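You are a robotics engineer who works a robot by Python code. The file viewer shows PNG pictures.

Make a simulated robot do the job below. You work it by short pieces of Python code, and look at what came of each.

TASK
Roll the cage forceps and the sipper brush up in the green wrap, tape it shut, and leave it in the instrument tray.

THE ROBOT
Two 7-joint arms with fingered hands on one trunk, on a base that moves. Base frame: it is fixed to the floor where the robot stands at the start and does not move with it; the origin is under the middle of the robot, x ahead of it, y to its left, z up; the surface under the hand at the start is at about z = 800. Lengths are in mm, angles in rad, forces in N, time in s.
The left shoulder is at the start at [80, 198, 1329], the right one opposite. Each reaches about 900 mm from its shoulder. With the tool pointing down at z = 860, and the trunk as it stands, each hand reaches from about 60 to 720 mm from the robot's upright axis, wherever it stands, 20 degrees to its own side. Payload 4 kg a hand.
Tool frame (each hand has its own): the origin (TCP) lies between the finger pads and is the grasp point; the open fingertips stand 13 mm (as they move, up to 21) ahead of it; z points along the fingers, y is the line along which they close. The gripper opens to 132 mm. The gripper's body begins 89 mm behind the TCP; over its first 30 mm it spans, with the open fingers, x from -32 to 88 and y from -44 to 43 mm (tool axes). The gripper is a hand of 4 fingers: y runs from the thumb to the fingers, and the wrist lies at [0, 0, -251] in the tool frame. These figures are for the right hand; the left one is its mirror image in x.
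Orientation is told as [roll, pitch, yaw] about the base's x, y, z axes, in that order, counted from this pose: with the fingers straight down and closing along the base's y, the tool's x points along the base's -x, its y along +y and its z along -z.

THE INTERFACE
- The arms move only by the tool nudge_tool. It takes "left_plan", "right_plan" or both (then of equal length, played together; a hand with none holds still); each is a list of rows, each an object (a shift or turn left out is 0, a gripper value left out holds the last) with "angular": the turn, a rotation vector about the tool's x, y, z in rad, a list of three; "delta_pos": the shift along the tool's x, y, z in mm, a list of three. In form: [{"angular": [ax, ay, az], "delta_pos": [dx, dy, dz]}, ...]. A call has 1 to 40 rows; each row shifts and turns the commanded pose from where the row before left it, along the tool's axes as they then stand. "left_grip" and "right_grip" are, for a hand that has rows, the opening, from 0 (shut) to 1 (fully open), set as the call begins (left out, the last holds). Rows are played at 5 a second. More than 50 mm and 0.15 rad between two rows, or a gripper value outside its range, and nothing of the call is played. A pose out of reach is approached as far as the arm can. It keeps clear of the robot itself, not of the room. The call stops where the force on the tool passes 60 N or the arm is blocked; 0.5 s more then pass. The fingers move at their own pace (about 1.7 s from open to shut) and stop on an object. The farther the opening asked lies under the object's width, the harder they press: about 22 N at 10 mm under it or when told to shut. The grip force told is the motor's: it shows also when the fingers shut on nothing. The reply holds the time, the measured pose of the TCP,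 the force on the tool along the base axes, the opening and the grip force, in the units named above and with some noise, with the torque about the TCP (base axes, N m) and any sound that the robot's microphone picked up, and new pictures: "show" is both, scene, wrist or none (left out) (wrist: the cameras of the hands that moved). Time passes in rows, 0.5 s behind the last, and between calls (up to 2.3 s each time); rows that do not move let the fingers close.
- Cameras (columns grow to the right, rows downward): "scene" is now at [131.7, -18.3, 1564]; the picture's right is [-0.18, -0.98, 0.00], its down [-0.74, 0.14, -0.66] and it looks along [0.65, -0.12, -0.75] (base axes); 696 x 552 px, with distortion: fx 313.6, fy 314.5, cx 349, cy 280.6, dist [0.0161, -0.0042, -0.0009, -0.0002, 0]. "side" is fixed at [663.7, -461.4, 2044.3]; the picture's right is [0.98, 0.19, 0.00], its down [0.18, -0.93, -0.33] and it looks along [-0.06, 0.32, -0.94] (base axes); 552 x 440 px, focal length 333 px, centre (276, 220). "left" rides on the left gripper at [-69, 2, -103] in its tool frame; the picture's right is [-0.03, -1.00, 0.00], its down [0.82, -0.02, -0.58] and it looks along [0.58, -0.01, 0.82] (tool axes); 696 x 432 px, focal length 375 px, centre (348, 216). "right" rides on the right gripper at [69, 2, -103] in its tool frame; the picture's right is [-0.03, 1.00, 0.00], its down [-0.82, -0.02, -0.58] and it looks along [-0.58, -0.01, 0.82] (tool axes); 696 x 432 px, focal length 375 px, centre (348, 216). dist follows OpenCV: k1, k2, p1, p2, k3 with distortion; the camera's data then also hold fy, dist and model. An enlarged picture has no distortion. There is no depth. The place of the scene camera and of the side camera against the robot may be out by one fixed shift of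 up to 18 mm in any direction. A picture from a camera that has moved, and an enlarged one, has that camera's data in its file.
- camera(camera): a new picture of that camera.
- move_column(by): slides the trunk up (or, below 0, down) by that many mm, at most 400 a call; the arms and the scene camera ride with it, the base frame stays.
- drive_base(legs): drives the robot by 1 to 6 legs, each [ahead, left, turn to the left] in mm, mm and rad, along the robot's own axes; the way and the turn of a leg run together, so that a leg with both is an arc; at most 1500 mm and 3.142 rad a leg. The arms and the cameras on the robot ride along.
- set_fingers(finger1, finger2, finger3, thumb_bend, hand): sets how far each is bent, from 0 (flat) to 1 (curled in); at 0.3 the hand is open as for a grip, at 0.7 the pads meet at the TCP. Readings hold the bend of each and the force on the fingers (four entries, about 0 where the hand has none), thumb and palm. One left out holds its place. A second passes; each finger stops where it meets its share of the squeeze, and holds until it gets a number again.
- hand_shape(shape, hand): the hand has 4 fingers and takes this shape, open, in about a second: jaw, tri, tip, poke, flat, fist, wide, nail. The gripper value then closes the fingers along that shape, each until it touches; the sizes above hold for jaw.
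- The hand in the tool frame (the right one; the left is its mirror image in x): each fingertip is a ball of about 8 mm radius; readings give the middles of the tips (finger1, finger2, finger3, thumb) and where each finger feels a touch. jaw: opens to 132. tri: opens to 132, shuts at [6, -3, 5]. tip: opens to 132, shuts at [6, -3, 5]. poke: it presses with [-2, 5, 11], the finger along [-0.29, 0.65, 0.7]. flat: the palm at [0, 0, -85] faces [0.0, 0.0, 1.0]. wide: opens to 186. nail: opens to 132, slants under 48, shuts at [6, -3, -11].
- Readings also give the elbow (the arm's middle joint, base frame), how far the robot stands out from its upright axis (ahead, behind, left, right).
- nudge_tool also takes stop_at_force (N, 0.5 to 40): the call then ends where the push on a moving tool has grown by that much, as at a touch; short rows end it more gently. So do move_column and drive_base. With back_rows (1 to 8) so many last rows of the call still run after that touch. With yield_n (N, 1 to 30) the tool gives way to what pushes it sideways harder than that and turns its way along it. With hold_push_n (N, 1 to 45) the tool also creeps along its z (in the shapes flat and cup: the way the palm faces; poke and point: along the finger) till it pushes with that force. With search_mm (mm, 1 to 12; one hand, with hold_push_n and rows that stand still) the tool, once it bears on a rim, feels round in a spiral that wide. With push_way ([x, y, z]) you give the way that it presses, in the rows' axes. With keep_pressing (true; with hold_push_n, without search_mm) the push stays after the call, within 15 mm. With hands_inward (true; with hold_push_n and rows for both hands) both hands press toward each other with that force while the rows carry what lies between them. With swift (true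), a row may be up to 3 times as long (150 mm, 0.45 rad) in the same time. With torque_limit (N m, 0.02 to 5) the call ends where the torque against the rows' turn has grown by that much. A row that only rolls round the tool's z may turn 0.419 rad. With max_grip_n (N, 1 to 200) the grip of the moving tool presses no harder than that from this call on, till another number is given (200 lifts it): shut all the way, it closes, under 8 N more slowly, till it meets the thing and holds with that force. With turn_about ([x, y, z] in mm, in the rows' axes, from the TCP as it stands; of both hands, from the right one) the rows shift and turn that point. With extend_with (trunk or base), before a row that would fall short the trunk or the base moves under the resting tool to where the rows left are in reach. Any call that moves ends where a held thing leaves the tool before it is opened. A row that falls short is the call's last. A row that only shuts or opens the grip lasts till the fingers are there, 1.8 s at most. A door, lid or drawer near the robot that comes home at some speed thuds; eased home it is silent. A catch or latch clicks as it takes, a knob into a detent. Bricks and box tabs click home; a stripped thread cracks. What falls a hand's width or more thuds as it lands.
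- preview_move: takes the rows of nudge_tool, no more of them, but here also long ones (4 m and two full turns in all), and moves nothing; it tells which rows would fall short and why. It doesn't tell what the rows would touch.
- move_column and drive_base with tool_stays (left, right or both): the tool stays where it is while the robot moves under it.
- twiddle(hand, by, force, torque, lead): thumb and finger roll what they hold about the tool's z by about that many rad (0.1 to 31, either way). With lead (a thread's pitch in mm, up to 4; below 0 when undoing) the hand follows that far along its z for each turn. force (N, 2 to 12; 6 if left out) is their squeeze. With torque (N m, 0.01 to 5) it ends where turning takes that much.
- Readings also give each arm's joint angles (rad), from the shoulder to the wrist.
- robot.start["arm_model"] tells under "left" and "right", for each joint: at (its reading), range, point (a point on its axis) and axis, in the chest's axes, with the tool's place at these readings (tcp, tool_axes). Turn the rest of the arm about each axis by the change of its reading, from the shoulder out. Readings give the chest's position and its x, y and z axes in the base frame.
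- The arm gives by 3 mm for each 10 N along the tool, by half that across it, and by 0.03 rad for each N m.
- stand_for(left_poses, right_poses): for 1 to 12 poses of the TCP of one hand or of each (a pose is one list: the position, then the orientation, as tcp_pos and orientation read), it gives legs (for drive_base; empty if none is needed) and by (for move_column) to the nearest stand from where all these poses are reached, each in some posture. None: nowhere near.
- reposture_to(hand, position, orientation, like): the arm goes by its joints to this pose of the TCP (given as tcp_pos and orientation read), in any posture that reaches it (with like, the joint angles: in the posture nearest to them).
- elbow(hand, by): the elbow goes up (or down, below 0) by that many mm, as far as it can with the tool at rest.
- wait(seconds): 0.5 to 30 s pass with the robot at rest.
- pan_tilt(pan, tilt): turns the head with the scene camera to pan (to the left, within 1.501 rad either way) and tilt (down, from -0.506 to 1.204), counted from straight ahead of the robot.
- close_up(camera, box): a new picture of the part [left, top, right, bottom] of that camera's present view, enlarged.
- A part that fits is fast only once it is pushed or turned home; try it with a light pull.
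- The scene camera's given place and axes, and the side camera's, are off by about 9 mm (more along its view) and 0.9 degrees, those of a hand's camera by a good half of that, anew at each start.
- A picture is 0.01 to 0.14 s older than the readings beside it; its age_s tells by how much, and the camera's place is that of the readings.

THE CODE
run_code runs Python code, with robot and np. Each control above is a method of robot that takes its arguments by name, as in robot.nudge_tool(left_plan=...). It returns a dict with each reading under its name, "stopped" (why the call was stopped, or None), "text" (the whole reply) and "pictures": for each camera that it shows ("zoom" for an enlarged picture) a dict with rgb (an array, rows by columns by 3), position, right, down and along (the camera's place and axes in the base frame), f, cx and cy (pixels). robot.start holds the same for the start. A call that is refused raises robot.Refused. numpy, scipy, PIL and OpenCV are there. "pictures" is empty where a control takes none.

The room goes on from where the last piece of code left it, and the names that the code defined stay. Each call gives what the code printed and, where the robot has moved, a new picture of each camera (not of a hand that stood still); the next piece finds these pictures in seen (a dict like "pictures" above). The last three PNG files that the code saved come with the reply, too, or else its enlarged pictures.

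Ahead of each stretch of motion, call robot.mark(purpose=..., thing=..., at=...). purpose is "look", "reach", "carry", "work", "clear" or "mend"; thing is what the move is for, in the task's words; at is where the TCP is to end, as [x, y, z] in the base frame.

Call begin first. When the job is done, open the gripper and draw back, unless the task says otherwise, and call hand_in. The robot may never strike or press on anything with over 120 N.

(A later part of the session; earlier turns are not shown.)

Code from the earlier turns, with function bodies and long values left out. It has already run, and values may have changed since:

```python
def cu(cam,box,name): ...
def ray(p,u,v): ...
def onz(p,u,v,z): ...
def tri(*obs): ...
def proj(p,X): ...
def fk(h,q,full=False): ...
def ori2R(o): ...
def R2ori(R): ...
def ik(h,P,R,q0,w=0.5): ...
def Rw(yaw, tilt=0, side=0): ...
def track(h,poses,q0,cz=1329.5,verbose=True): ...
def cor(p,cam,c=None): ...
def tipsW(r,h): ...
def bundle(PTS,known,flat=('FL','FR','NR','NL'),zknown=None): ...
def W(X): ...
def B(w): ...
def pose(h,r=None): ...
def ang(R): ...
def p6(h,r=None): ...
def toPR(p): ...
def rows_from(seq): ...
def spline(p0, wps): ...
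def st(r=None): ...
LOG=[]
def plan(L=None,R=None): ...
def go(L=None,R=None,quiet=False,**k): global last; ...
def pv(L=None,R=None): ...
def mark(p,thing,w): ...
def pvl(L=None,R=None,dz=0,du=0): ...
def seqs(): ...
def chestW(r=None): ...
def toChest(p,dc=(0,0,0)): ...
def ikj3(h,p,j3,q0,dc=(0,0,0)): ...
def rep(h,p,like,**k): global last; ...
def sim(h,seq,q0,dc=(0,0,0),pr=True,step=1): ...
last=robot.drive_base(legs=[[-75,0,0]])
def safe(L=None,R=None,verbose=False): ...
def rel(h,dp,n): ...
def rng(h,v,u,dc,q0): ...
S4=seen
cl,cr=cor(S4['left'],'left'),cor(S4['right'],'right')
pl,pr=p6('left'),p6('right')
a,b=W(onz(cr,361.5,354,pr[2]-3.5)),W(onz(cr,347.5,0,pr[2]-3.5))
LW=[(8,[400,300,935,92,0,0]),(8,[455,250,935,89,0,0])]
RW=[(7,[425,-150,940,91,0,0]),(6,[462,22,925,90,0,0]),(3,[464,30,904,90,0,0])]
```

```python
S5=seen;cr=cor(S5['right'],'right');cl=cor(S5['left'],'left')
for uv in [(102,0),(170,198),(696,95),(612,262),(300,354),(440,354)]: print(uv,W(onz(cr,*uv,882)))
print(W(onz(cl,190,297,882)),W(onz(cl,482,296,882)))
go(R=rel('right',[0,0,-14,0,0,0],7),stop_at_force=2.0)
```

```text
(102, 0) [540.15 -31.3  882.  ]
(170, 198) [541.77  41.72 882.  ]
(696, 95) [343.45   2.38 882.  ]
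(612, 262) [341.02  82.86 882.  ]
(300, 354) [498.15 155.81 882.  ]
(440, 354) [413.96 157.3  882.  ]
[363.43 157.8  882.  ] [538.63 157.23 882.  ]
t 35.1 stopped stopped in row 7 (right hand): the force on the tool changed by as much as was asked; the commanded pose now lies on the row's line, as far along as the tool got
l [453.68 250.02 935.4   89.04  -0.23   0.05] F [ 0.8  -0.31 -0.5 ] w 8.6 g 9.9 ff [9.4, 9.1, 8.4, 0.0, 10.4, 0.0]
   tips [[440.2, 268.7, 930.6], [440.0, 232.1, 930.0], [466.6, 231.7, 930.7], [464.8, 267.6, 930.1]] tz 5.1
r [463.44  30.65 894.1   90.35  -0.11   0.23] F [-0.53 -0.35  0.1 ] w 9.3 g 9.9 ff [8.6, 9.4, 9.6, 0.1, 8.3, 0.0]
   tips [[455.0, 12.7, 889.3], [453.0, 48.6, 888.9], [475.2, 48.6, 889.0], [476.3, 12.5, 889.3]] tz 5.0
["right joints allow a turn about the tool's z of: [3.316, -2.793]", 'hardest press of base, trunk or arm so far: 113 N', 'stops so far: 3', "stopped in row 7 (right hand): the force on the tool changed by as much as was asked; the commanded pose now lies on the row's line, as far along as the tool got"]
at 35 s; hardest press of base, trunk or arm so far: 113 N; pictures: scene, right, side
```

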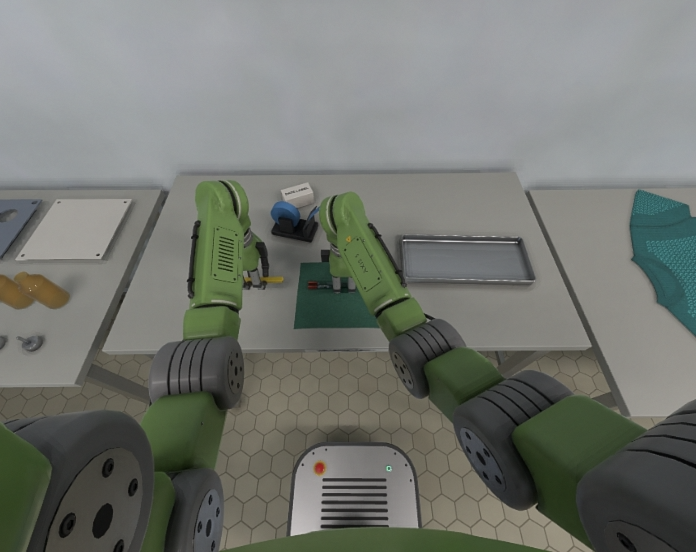

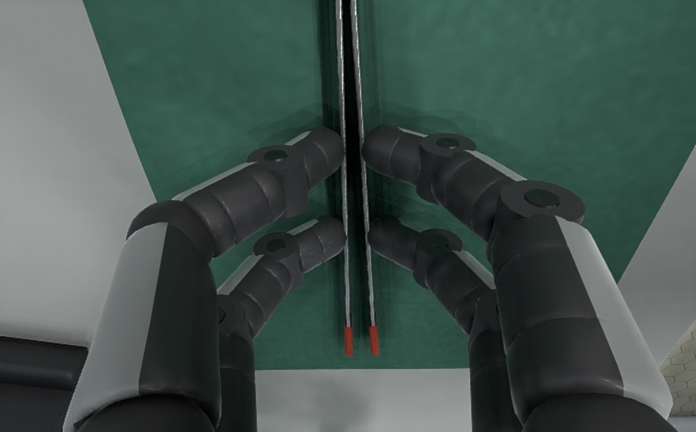

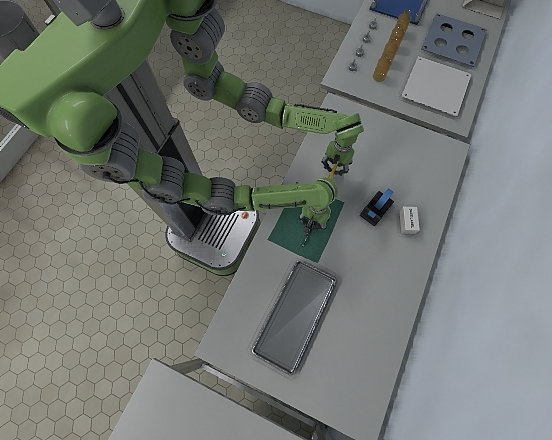

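```python
pl,pr=p6('left'),p6('right')
mark('carry','sipper brush',[478,-4,905])
RW=[(1,pr+[0,0,0.7,0,0,0]),(1,pr+[0,0,1.5,0,0,0]),(3,pr+[0,-8,30,0,0,0]),(7,[455,-185,945,90,0,0]),(5,[455,-185,945,90,0,0])]
LW=[(4,pl),(9,[476,10,930,87.5,0,0]),(4,[478,-4,910,87.4,0,0])]
sl,sr=spline(pl,LW),spline(pr,RW);print([round(a[1]-b[1]) for a,b in zip(sl,sr)])
if safe(LW,RW): go(LW,RW,right_grip=0.18)
```

```text
[219, 219, 219, 220, 223, 220, 214, 215, 219, 224, 225, 221, 208, 195, 190, 185, 182, 181]
left J3y 179 J4 minx 223 miny 113 err 0.0 end q [-0.41  0.29  0.78  0.56  2.48  2.01 -0.3 ]
right J3y 165 J4 minx 234 miny 108 err 0.0 end q [-0.02  0.13  0.57  1.26  2.11  2.56 -1.01]
t 40.1 stopped None
l [477.47  -5.17 909.6   87.6   -0.12   0.22] F [ 0.5   0.44 -0.7 ] w 8.6 g 10.1 ff [9.5, 9.1, 8.4, 0.0, 10.3, 0.0]
   tips [[464.5, 13.8, 904.8], [463.3, -22.8, 904.2], [489.9, -23.8, 904.9], [489.0, 12.2, 904.3]] tz 5.1
r [ 454.28 -187.89  947.7    89.67    0.11    0.  ] F [-0.19 -0.05  0.  ] w 23.6 g 0.0 ff [0.0, 0.0, 0.1, 0.0, 0.0, 0.0]
   tips [[434.7, -206.5, 942.7], [434.5, -169.7, 942.3], [474.5, -169.4, 942.8], [474.3, -206.4, 943.1]] tz 5.0
["left joints allow a turn about the tool's z of: [2.793, -3.316]", "right joints allow a turn about the tool's z of: [4.189, -2.269]", 'hardest press of base, trunk or arm so far: 113 N', 'stops so far: 3']
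at 40 s; hardest press of base, trunk or arm so far: 113 N; pictures: scene, right, left, side
```

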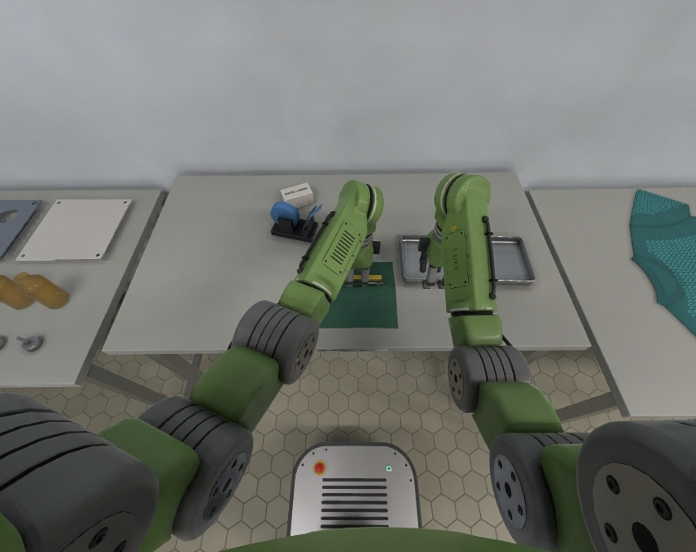

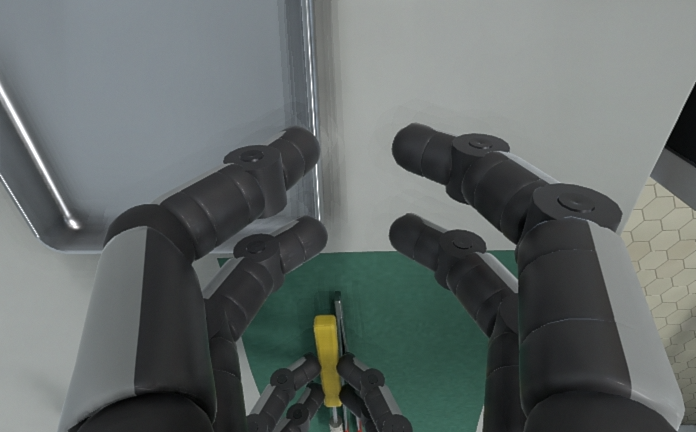

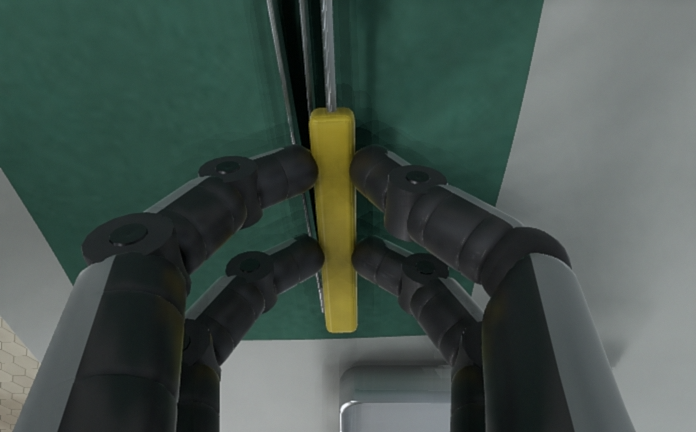

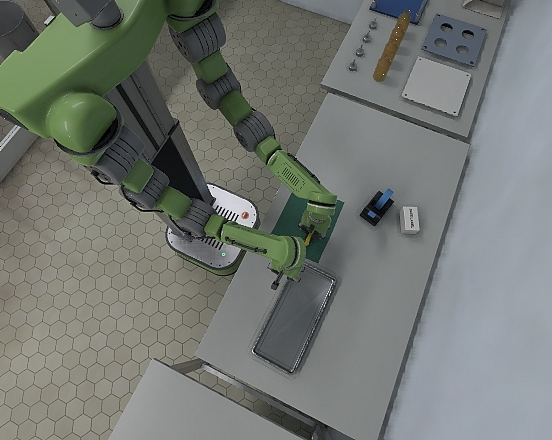

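```python
S6=seen;cr=cor(S6['right'],'right');cl=cor(S6['left'],'left')
for uv in [(303,0),(270,0),(308,108),(322,310)]: print('forceps',uv,W(onz(cl,*uv,890.5)))
for uv in [(326,0),(331,112),(342,330)]: print('brush',uv,W(onz(cl,*uv,905)))
print('f end',W(onz(cr,338,293,890.5)),'b end',W(onz(cr,324,320,905)))
p=cu('scene',[320,170,500,312],'a');p=cu('side',[240,175,360,295],'b');p=cu('right',[240,270,440,432],'c')
```

```text
forceps (303, 0) [469.49  62.17 890.5 ]
forceps (270, 0) [460.28  62.37 890.5 ]
forceps (308, 108) [468.3  31.4 890.5]
forceps (322, 310) [466.72 -67.97 890.5 ]
brush (326, 0) [476.61  63.48 905.  ]
brush (331, 112) [476.48  35.21 905.  ]
brush (342, 330) [476.58 -64.45 905.  ]
f end [466.89 -77.73 890.5 ] b end [475.8  -69.32 905.  ]
at 40 s; hardest press of base, trunk or arm so far: 113 N; pictures: a.png, b.png, c.png
```

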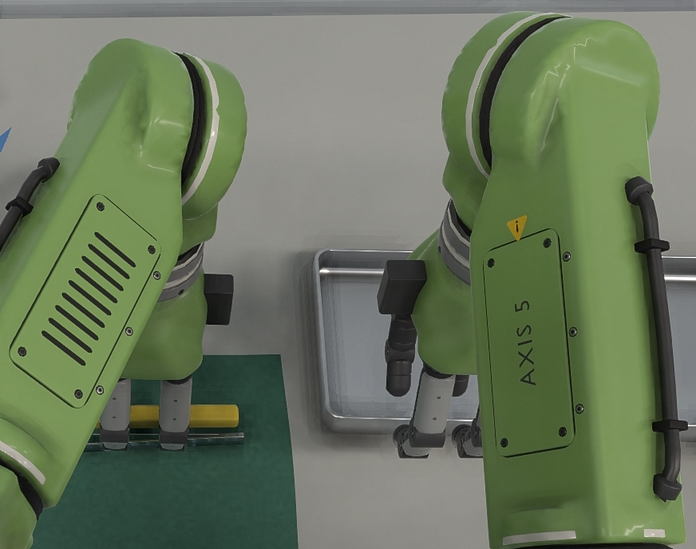

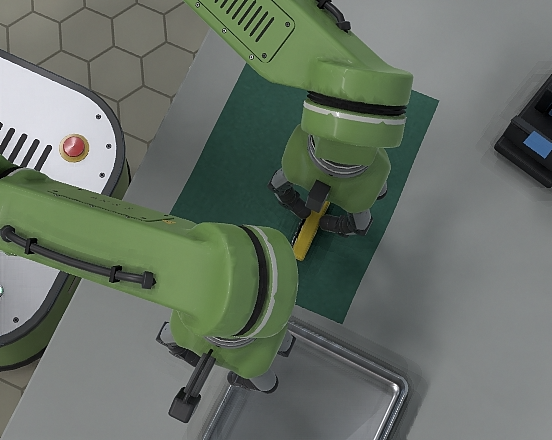

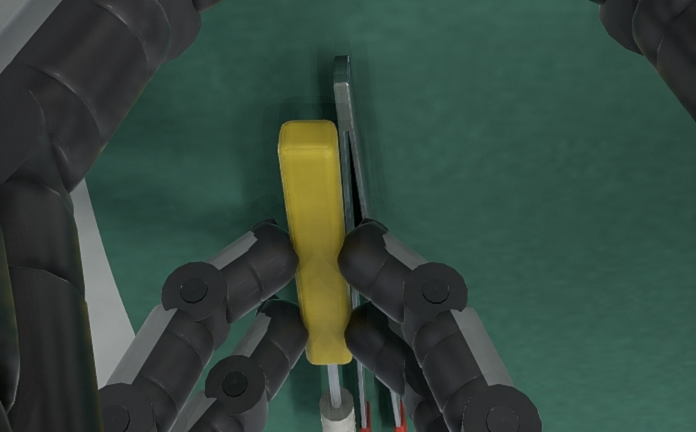

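```python
go(L=rel('left',[0.8,0,-7,0,0,0],4),stop_at_force=1.5)
pl,pr=p6('left'),p6('right')
mark('clear','sipper brush',[450,75,940])
LW=[(2,pl+[0,0,0.5,0,0,0]),(3,pl+[0,3,22,0,0,0]),(6,[450,76,940,90,0,0])]
RW=[(5,pr),(6,[450,-76,940,90,0,0])]
if safe(LW,RW): go(LW,RW,left_grip=0.17,right_grip=0.17)
```

```text
t 41.6 stopped stopped in row 4 (left hand): the force on the tool changed by as much as was asked; the commanded pose now lies on the row's line, as far along as the tool got
l [478.24  -4.55 904.9   87.61  -0.01   0.23] F [-0.16 -0.97 -0.5 ] w 8.6 g 9.7 ff [10.0, 9.1, 8.6, 0.0, 10.5, 0.1]
   tips [[465.1, 13.9, 899.3], [464.1, -22.2, 899.5], [490.7, -23.2, 900.1], [489.8, 12.8, 899.6]] tz 5.3
r [ 454.55 -187.72  947.5    89.67    0.11    0.  ] F [0.  0.  0.3] w 23.6 g 0.1 ff [0.0, 0.0, 0.0, 0.1, 0.0, 0.0]
   tips [[434.9, -206.3, 942.5], [434.7, -169.5, 942.1], [474.7, -169.2, 942.6], [474.5, -206.2, 942.9]] tz 5.0
["left joints allow a turn about the tool's z of: [2.793, -3.316]", 'hardest press of base, trunk or arm so far: 113 N', 'stops so far: 3', "stopped in row 4 (left hand): the force on the tool changed by as much as was asked; the commanded pose now lies on the row's line, as far along as the tool got"]
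left J3y 178 J4 minx 231 miny 114 err 0.0 end q [-0.27 -0.02  1.07  0.73  2.35  2.22 -0.52]
right J3y 188 J4 minx 235 miny 154 err 0.0 end q [-0.26  0.2   0.49  1.26  2.13  2.53 -0.75]
t 45.2 stopped None
l [448.35  77.66 940.6   89.72   0.17  -0.17] F [-0.22  0.46  0.4 ] w 21.8 g 0.1 ff [0.0, 0.1, 0.0, 0.1, 0.1, 0.0]
   tips [[429.6, 96.0, 935.8], [429.2, 59.4, 936.3], [467.4, 59.4, 935.4], [468.1, 95.7, 933.9]] tz 5.2
r [448.22 -73.91 939.4   89.67   0.11  -0.06] F [ 0.   -0.41 -0.1 ] w 22.6 g 0.1 ff [0.0, 0.0, 0.0, 0.0, 0.0, 0.0]
   tips [[428.6, -92.5, 934.5], [428.8, -55.8, 934.8], [468.4, -55.4, 934.4], [466.9, -92.8, 934.2]] tz 4.9
["left joints allow a turn about the tool's z of: [2.618, -3.84]", "right joints allow a turn about the tool's z of: [3.84, -2.443]", 'hardest press of base, trunk or arm so far: 113 N', 'stops so far: 3']
at 45 s; hardest press of base, trunk or arm so far: 113 N; pictures: scene, right, left, side
```

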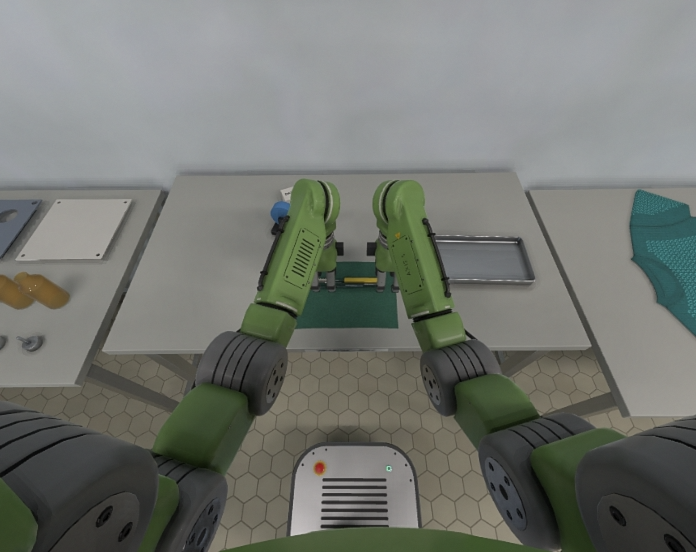

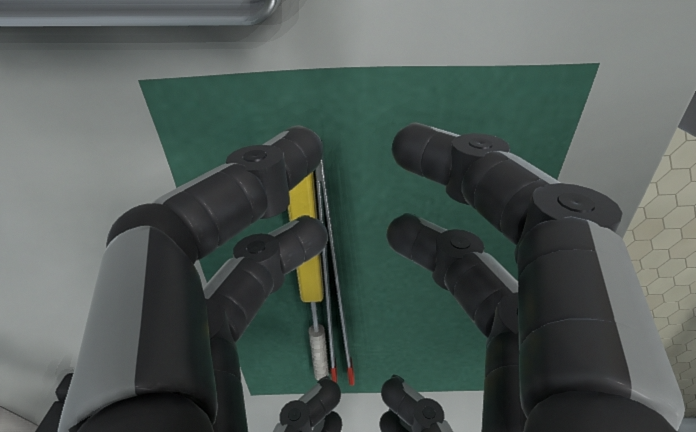

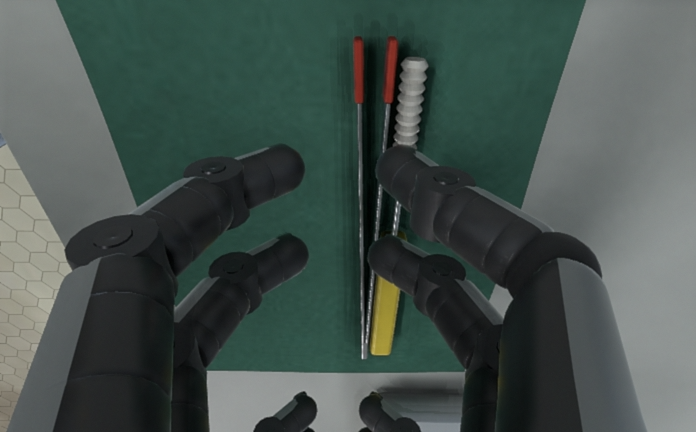

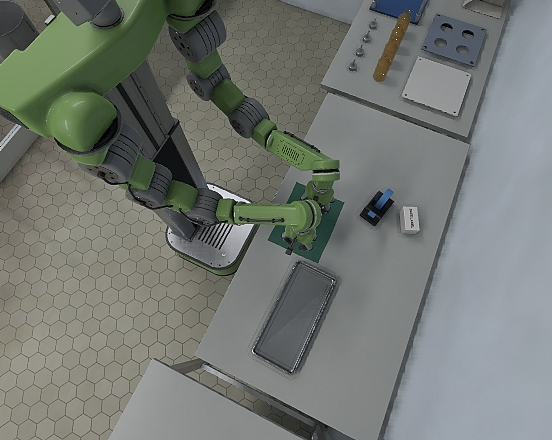

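```python
S7=seen;cr=cor(S7['right'],'right');cl=cor(S7['left'],'left')
print('wrap',W(onz(cr,139,80,881.5)),W(onz(cr,599,63,881.5)),W(onz(cl,585,0,881.5)),W(onz(cl,523,200,881.5)))
print('inst',W(onz(cl,358,38,890.5)),W(onz(cl,392,38,890.5)),W(onz(cl,414,60,888)),W(onz(cl,364,358,890.5)),W(onz(cl,381,354,891)))
mark('reach','green wrap',[520,100,940])
last=robot.drive_base(legs=[[72,26,0]]);st();print(chestW()[0])
```

```text
wrap [ 539.17 -102.69  881.5 ] [ 342.43 -103.07  881.5 ] [536.94 140.37 881.5 ] [539.89  51.78 881.5 ]
inst [453.23 127.76 890.5 ] [465.72 127.97 890.5 ] [475.16 119.86 888.  ] [463.91 -72.66 890.5 ] [475.1  -67.15 891.  ]
t 47.0 stopped None
l [522.54 104.21 940.1   89.78   0.52  -0.17] F [ 0.11  0.75 -0.9 ] w 21.8 g 0.1 ff [0.1, 0.0, 0.0, 0.0, 0.0, 0.0]
   tips [[503.8, 122.6, 935.4], [503.4, 86.0, 935.9], [541.6, 85.9, 934.8], [542.3, 122.3, 933.3]] tz 5.2
r [522.26 -45.96 937.7   90.13   0.34  -0.12] F [ 0.52 -0.79 -0.4 ] w 22.6 g 0.0 ff [0.0, 0.0, 0.0, 0.1, 0.0, 0.0]
   tips [[502.8, -64.7, 932.9], [502.7, -28.0, 933.2], [542.3, -27.3, 932.6], [541.1, -64.7, 932.4]] tz 4.9
['hardest press of base, trunk or arm so far: 113 N', 'stops so far: 3']
[   1.52   29.34 1385.4 ]
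at 47 s; hardest press of base, trunk or arm so far: 113 N; pictures: scene, right, left, side
```

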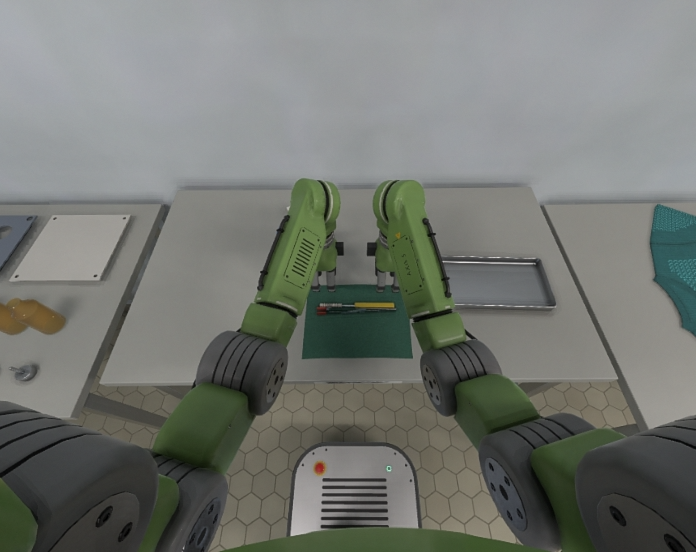

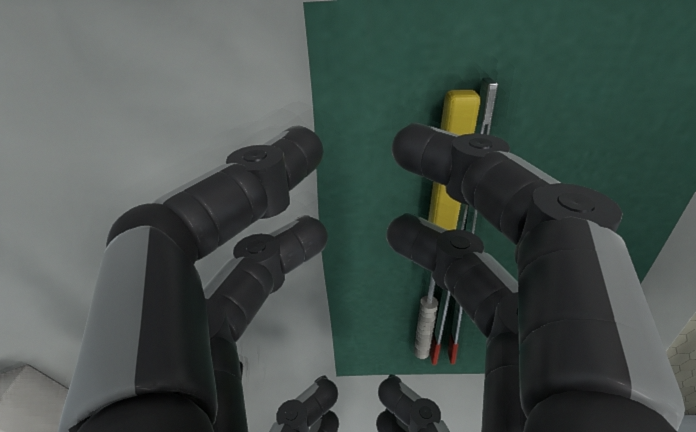

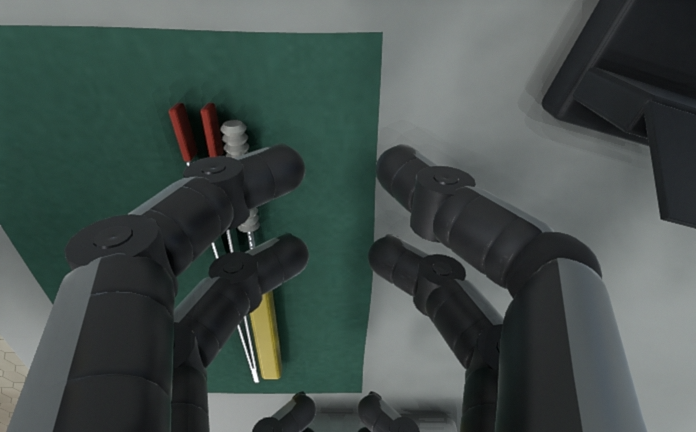

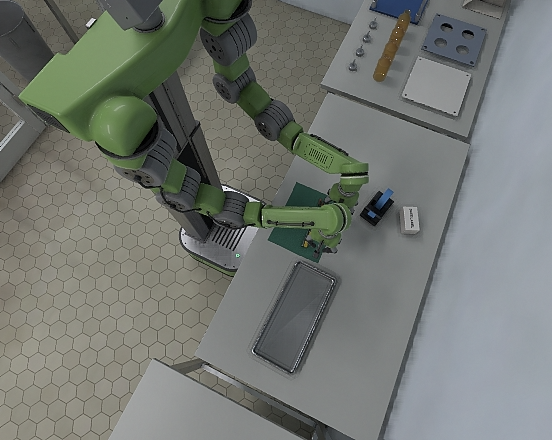

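```python
S8=seen;cr=cor(S8['right'],'right');cl=cor(S8['left'],'left')
print([W(onz(cr,*uv,881.5)) for uv in [(303,2),(313,110),(319,200),(328,300),(336,376)]])
print([W(onz(cl,*uv,881.5)) for uv in [(383,32),(378,120),(374,210),(370,300),(362,393)]])
mark('reach','green wrap',[516.5,96.5,893])
LW=[(5,[516,96.5,900,90,0,0])];RW=[(5,[516.5,-41.5,900,90,0,0])]
if safe(LW,RW): go(LW,RW,left_grip=0.18,right_grip=0.18)
```

```text
[array([ 541.01, -101.9 ,  881.5 ]), array([540.57, -58.98, 881.5 ]), array([541.31,  -9.8 , 881.5 ]), array([540.96,  69.23, 881.5 ]), array([539.63, 159.46, 881.5 ])]
[array([537.27, 156.31, 881.5 ]), array([537.69, 121.22, 881.5 ]), array([538.84,  73.09, 881.5 ]), array([540.47,   4.88, 881.5 ]), array([ 540.01, -103.82,  881.5 ])]
left J3y 199 J4 minx 221 miny 155 err 0.0 end q [-0.29 -0.03  0.97  0.77  2.42  2.11 -0.43]
right J3y 188 J4 minx 225 miny 154 err 0.0 end q [-0.28  0.2   0.38  1.28  2.26  2.36 -0.6 ]
t 48.9 stopped None
l [514.32  95.34 899.6   89.84  -0.11  -0.06] F [0.82 0.01 0.1 ] w 22.4 g 0.1 ff [0.1, 0.1, 0.0, 0.1, 0.0, 0.0]
   tips [[494.6, 113.1, 894.7], [494.7, 77.1, 894.1], [534.7, 77.5, 894.9], [534.1, 113.5, 893.0]] tz 5.4
r [514.17 -44.66 900.3   90.18  -0.17   0.06] F [ 0.42 -0.82 -0.3 ] w 23.7 g 0.0 ff [0.0, 0.0, 0.1, 0.1, 0.0, 0.0]
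   tips [[494.7, -63.4, 895.2], [493.7, -26.7, 895.8], [534.2, -26.0, 895.5], [534.5, -62.4, 895.3]] tz 4.8
["left joints allow a turn about the tool's z of: [2.618, -3.491]", "right joints allow a turn about the tool's z of: [3.665, -2.443]", 'hardest press of base, trunk or arm so far: 113 N', 'stops so far: 3']
at 49 s; hardest press of base, trunk or arm so far: 113 N; pictures: scene, right, left, side
```

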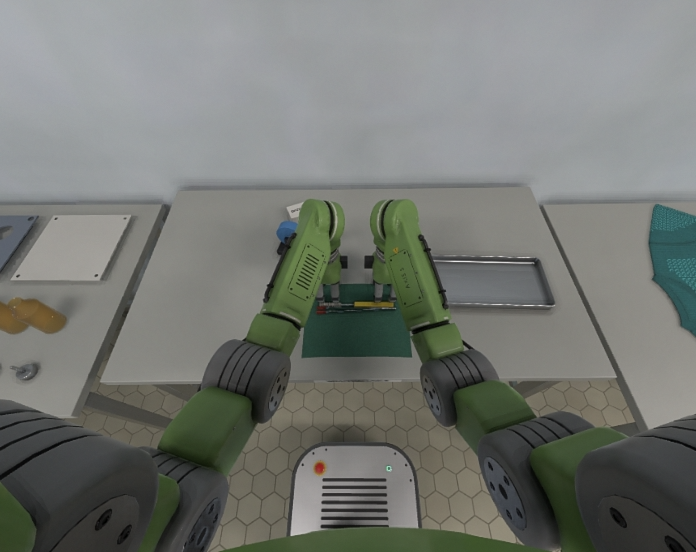

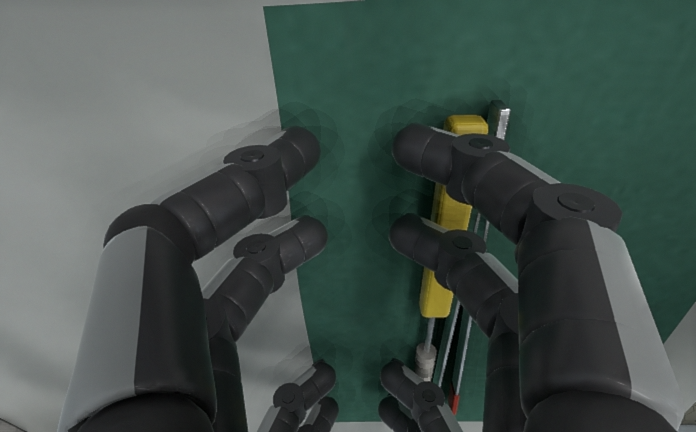

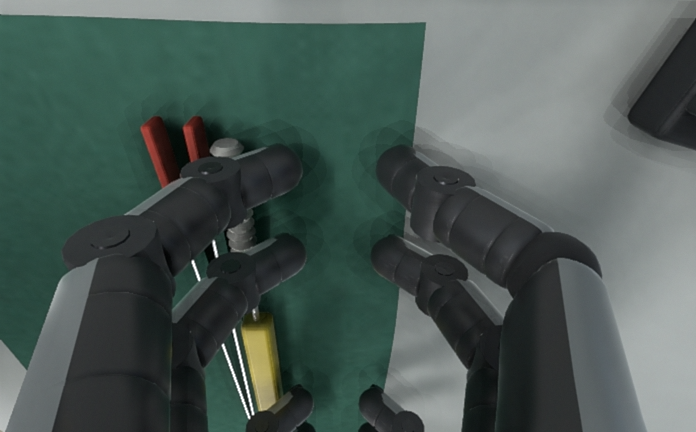

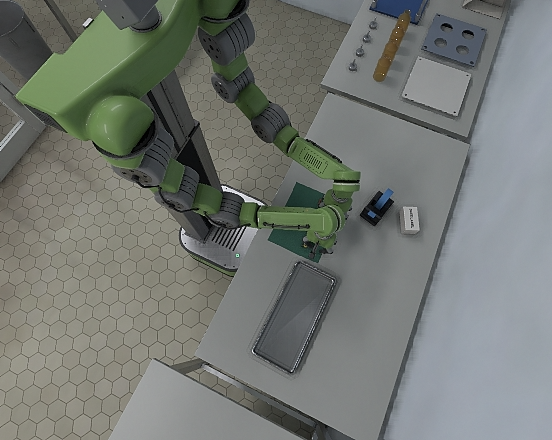

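```python
pl,pr=p6('left'),p6('right')
mark('work','green wrap',[515,95,893])
go([(2,pl+[0,0,-4.5,0,0,0]),(4,pl+[0,0,-4.5,0,0,0])],[(2,pr+[2,2,-5,0,0,0]),(4,pr+[2,2,-5,0,0,0])],hold_push_n=5)
```

```text
t 50.6 stopped None
l [515.83  94.7  893.4   89.78  -0.17  -0.17] F [-0.31 -0.39  2.7 ] w 20.8 g 2.1 ff [0.0, 0.1, 0.0, 0.1, 0.0, 0.0]
   tips [[501.8, 113.1, 890.2], [501.2, 76.3, 891.2], [529.2, 77.4, 891.0], [530.1, 112.9, 889.2]] tz 3.0
r [518.41 -42.72 894.2   90.18  -0.29   0.06] F [-1.71 -1.38  7.4 ] w 23.4 g 0.0 ff [0.0, 0.0, 0.0, 0.0, 0.0, 0.0]
   tips [[499.0, -61.5, 889.1], [498.0, -24.8, 889.6], [537.0, -24.7, 889.4], [538.8, -60.5, 889.3]] tz 4.8
["left joints allow a turn about the tool's z of: [2.618, -3.491]", "right joints allow a turn about the tool's z of: [3.491, -2.443]", 'hardest press of base, trunk or arm so far: 113 N', 'stops so far: 3']
at 51 s; hardest press of base, trunk or arm so far: 113 N; pictures: scene, right, left, side
```

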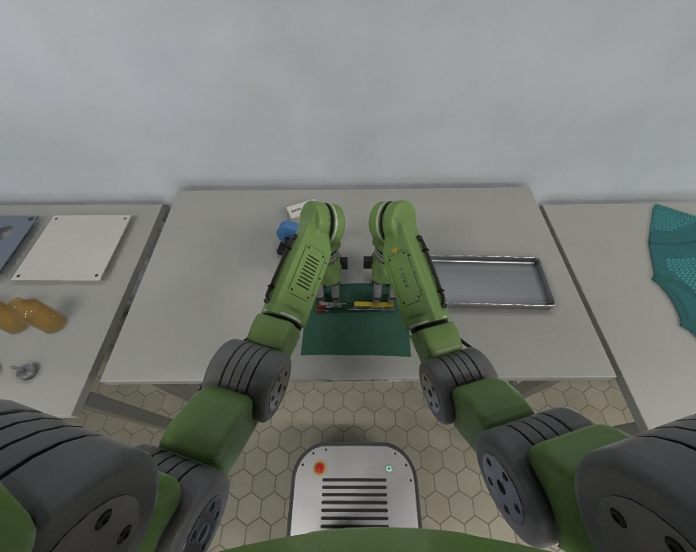

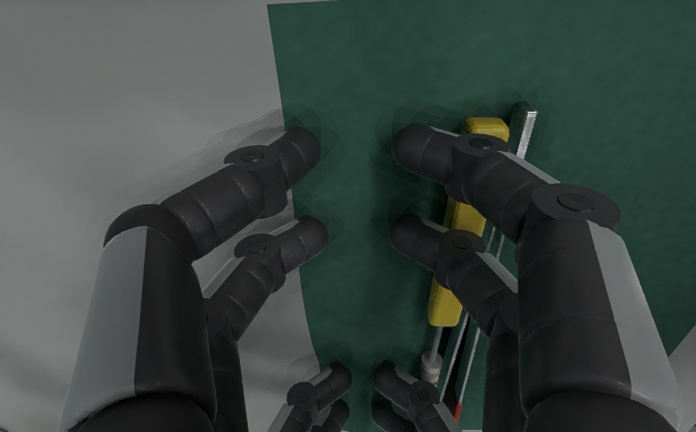

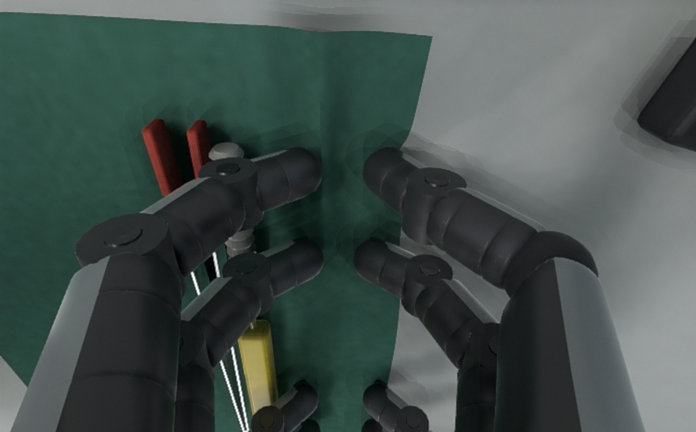

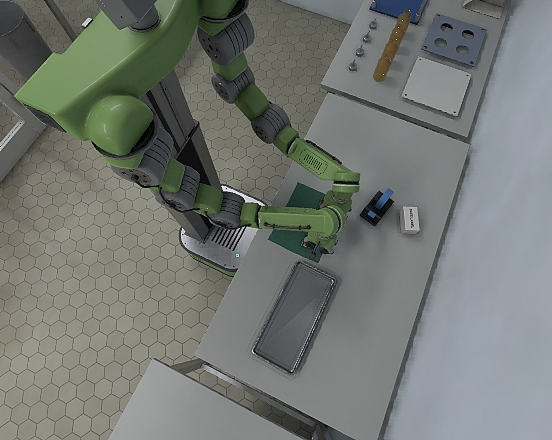

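```python
Z=[{'delta_pos':[0,0,0],'angular':[0,0,0]}]
def raw(**k):
    global last
    last=robot.nudge_tool(**k);LOG.append(last);st();return last
raw(left_plan=Z*4,right_plan=Z*4,left_grip=0,right_grip=0,hold_push_n=4,max_grip_n=14)
p=cu('left',[200,0,500,300],'a');p=cu('right',[200,0,500,300],'b')
```

```text
t 52.8 stopped None
l [515.97  94.95 893.8   89.84  -0.23  -0.52] F [-0.47  1.01  5.9 ] w 5.2 g 13.4 ff [0.0, 0.1, 0.0, 0.1, 0.1, 0.1]
   tips [[513.9, 112.5, 891.5], [510.7, 76.3, 890.1], [521.2, 76.7, 890.8], [521.5, 113.8, 890.8]] tz 3.0
r [516.99 -41.24 896.    90.13  -0.4    0.  ] F [ 0.12 -0.07  4.9 ] w 0.0 g 14.0 ff [0.0, 0.1, 0.1, 0.0, 0.0, 0.0]
   tips [[508.8, -59.4, 889.7], [510.1, -23.1, 890.1], [524.2, -23.3, 890.4], [522.9, -59.6, 889.2]] tz 6.2
["left joints allow a turn about the tool's z of: [2.618, -3.491]", "right joints allow a turn about the tool's z of: [3.491, -2.443]", 'hardest press of base, trunk or arm so far: 113 N', 'stops so far: 3']
at 53 s; hardest press of base, trunk or arm so far: 113 N; pictures: scene, right, left, side, a.png, b.png
```

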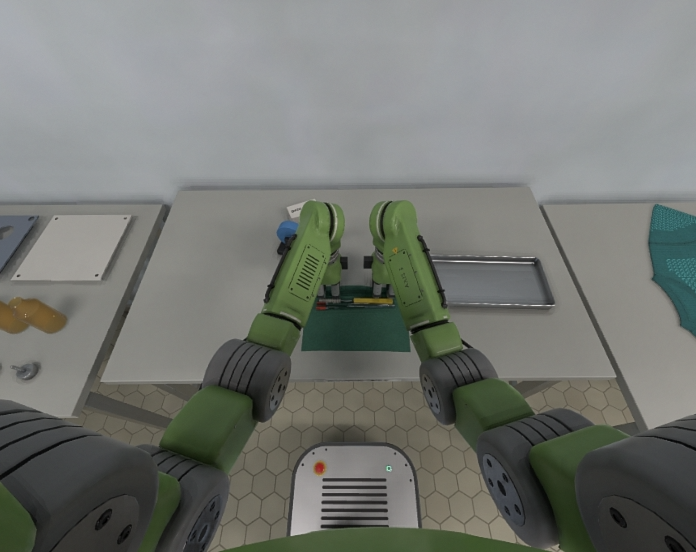

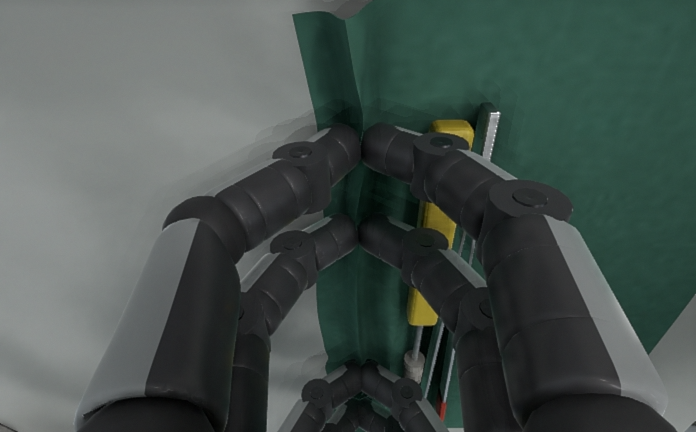

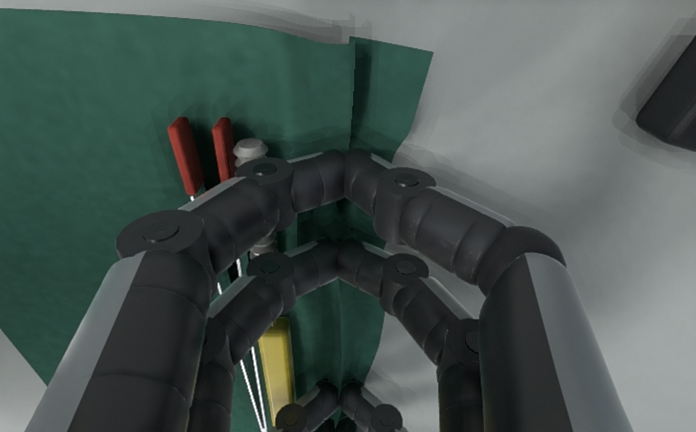

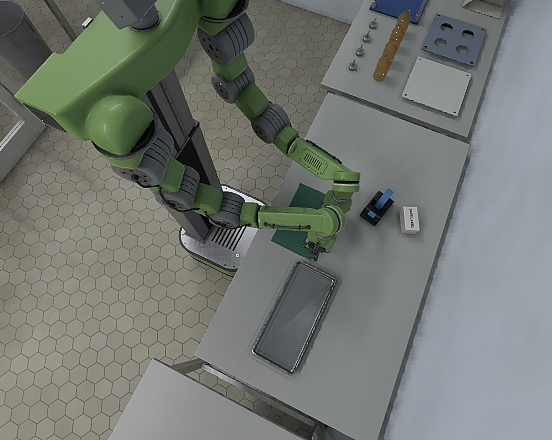

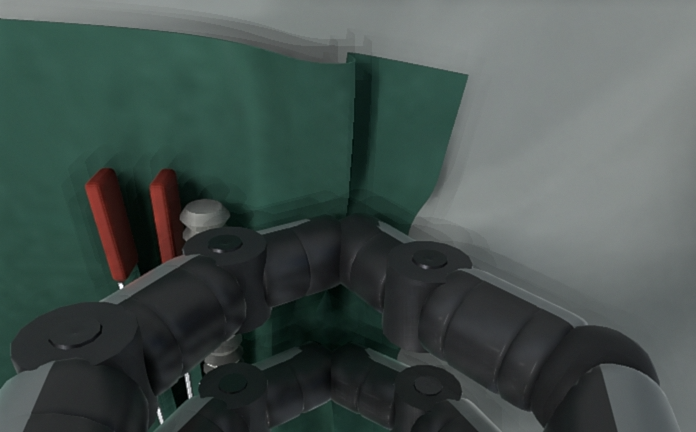

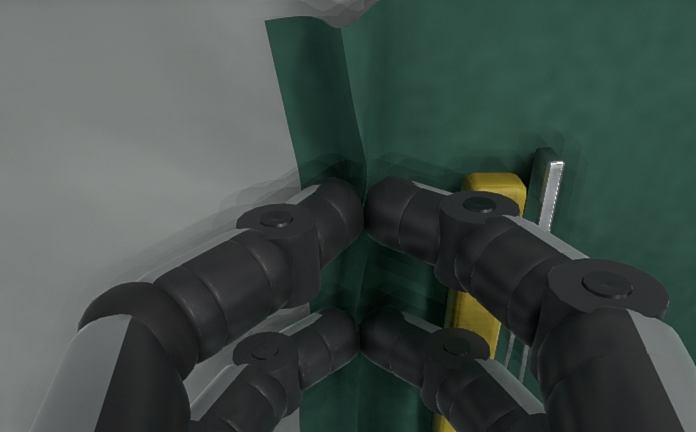

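```python
pl,pr=p6('left'),p6('right')
mark('work','green wrap',[470,95,915])
go([(3,pl+[-3,0,15,0,0,0])],[(3,pr+[-3,0,14,0,0,0])])
p=cu('scene',[290,265,420,365],'a')
```

```text
t 54.1 stopped stopped in row 3 (left hand): the held thing left the tool; the commanded pose is now the measured one
l [512.19  95.19 904.3   89.84   0.    -0.11] F [-0.15  0.17  0.8 ] w 0.2 g 5.1 ff [0.0, 0.0, 0.1, 0.0, 0.1, 0.0]
   tips [[508.3, 113.3, 897.9], [506.9, 77.1, 899.0], [518.4, 76.9, 898.2], [518.2, 114.8, 898.5]] tz 5.9
r [513.71 -43.33 908.6   90.18  -0.17   0.06] F [-0.22  0.05  0.  ] w 0.0 g 13.3 ff [0.1, 0.0, 0.0, 0.1, 0.0, 0.0]
   tips [[505.5, -61.5, 902.4], [506.8, -25.1, 902.7], [520.9, -25.4, 902.9], [519.6, -61.7, 901.8]] tz 6.2
["left joints allow a turn about the tool's z of: [2.618, -3.665]", "right joints allow a turn about the tool's z of: [3.665, -2.443]", 'hardest press of base, trunk or arm so far: 113 N', 'stops so far: 3', 'stopped in row 3 (left hand): the held thing left the tool; the commanded pose is now the measured one']
at 54 s; hardest press of base, trunk or arm so far: 113 N; pictures: scene, right, left, side, a.png
```

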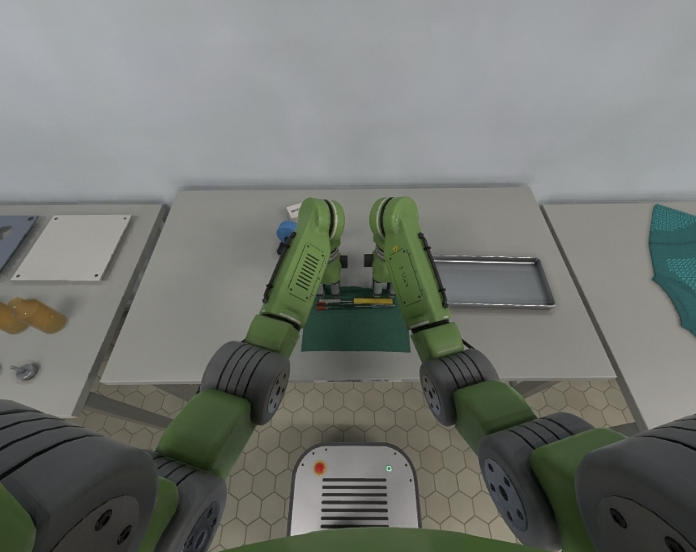

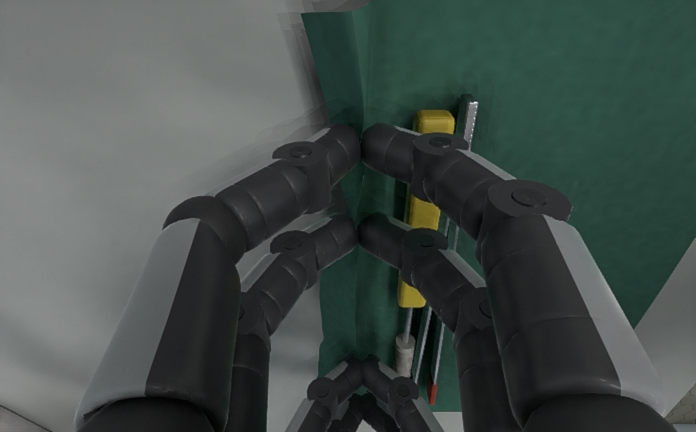

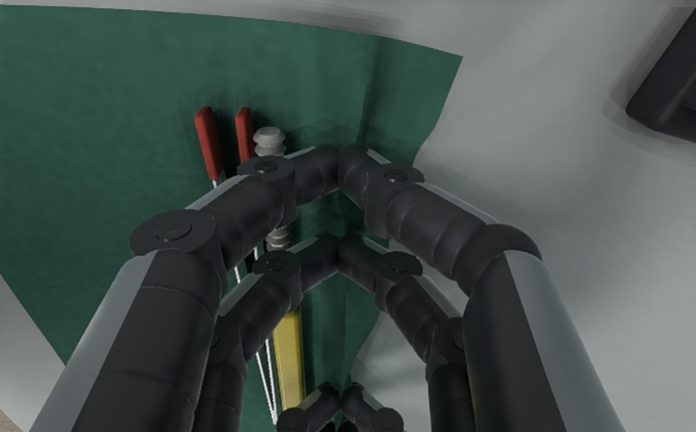

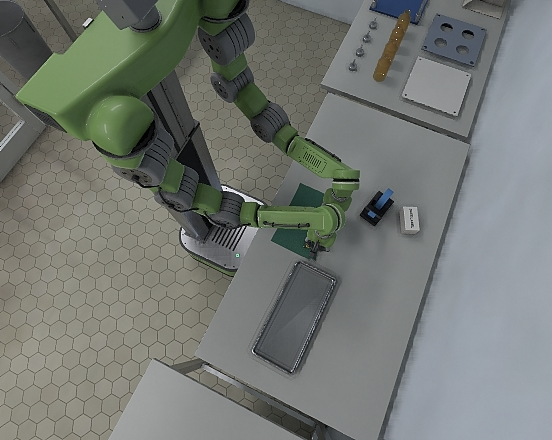

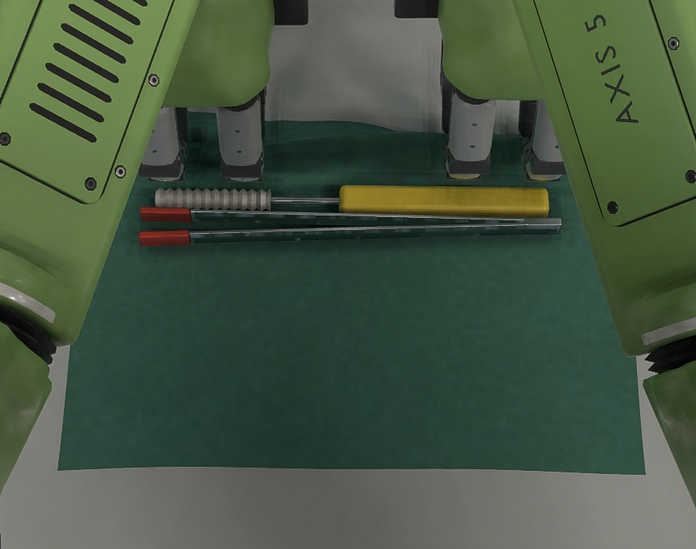

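```python
S9=seen;cr=cor(S9['right'],'right');cl=cor(S9['left'],'left');cs=cor(p,'scene')
print('left edge',[W(onz(cl,*uv,882)) for uv in [(462,56),(438,120),(417,160),(378,320),(355,365)]])
print('brush',W(onz(cl,269,135,888)),W(onz(cs,155,198,888)),W(onz(cs,548,198,891)))
print('near edge',W(onz(cs,58,470,881.5)),W(onz(cs,645,474,881.5)))
p1=cu('left',[260,0,520,240],'a');p2=cu('left',[250,260,450,432],'b');p3=cu('right',[240,0,460,230],'c')
```

```text
left edge [array([549.9 , 146.48, 882.  ]), array([545.72, 125.68, 882.  ]), array([540.43, 110.29, 882.  ]), array([531.96,  19.27, 882.  ]), array([521.37, -20.63, 882.  ])]
brush [488.48 122.01 888.  ] [490.   122.81 888.  ] [488.04 -66.5  891.  ]
near edge [355.8  159.01 881.5 ] [ 354.06 -100.81  881.5 ]
at 57 s; hardest press of base, trunk or arm so far: 113 N; pictures: a.png, b.png, c.png
```

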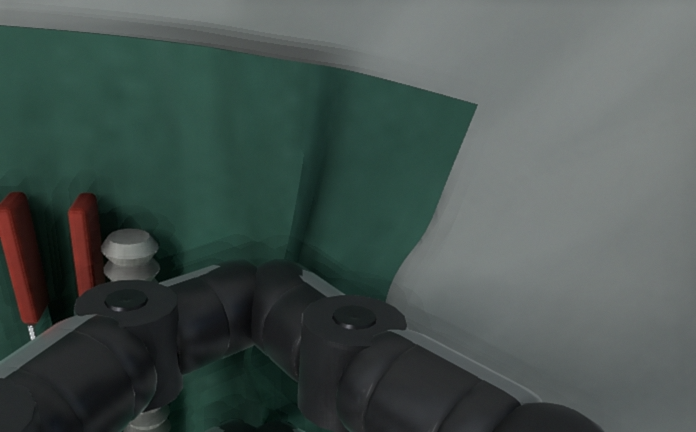

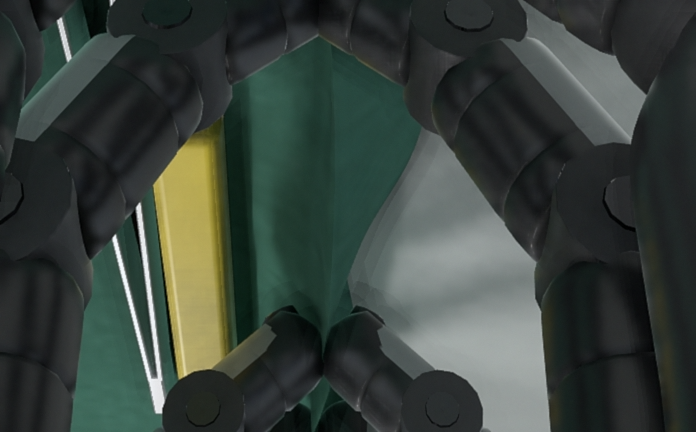

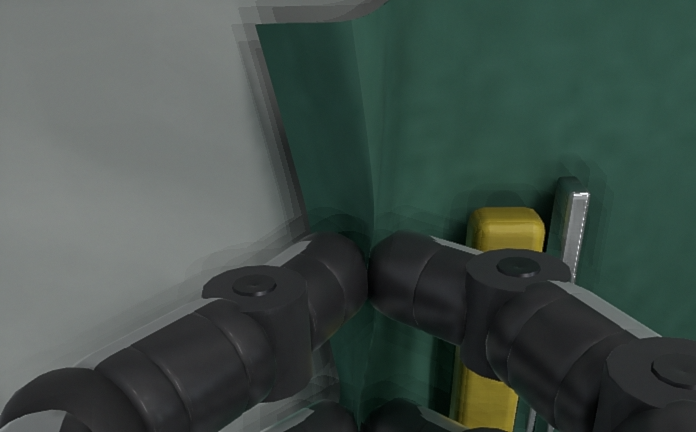

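```python
pl=p6('left')
mark('mend','green wrap',[521,95,895])
go(L=[(3,[520.5,95,902,90,0,0])],left_grip=0.145)
go(L=rel('left',[0,0,-9,0,0,0],6),stop_at_force=1.5)
```

```text
t 59.2 stopped None
l [521.35  93.77 902.1   89.84   0.    -0.11] F [0.19 0.05 0.4 ] w 19.1 g 0.0 ff [0.0, 0.0, 0.0, 0.0, 0.0, 0.0]
   tips [[504.0, 111.6, 897.6], [504.4, 75.7, 897.0], [538.4, 75.9, 897.9], [539.9, 113.1, 897.3]] tz 4.6
r [513.42 -43.41 908.6   90.18  -0.17   0.06] F [ 0.48  0.54 -0.6 ] w 0.0 g 13.7 ff [0.1, 0.0, 0.0, 0.0, 0.0, 0.0]
   tips [[505.2, -61.5, 902.4], [506.5, -25.2, 902.7], [520.6, -25.5, 902.9], [519.3, -61.8, 901.8]] tz 6.2
["left joints allow a turn about the tool's z of: [2.618, -3.491]", 'hardest press of base, trunk or arm so far: 113 N', 'stops so far: 3']
t 61.3 stopped stopped in row 6 (left hand): the force on the tool changed by as much as was asked; the commanded pose now lies on the row's line, as far along as the tool got
l [520.84  93.33 894.9   89.84   0.    -0.23] F [0.5  0.85 1.  ] w 18.8 g 0.0 ff [0.1, 0.2, 0.0, 0.1, 0.0, 0.0]
   tips [[503.5, 111.2, 890.3], [504.0, 75.5, 888.6], [537.9, 75.5, 890.8], [539.4, 112.7, 890.0]] tz 5.0
r [513.52 -43.38 908.6   90.18  -0.17   0.06] F [0.63 0.37 0.6 ] w 0.0 g 13.9 ff [0.0, 0.0, 0.0, 0.0, 0.0, 0.0]
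   tips [[505.3, -61.5, 902.4], [506.6, -25.2, 902.7], [520.7, -25.5, 902.9], [519.4, -61.8, 901.8]] tz 6.2
["left joints allow a turn about the tool's z of: [2.618, -3.491]", 'hardest press of base, trunk or arm so far: 113 N', 'stops so far: 3', "stopped in row 6 (left hand): the force on the tool changed by as much as was asked; the commanded pose now lies on the row's line, as far along as the tool got"]
at 61 s; hardest press of base, trunk or arm so far: 113 N; pictures: scene, left, side
```

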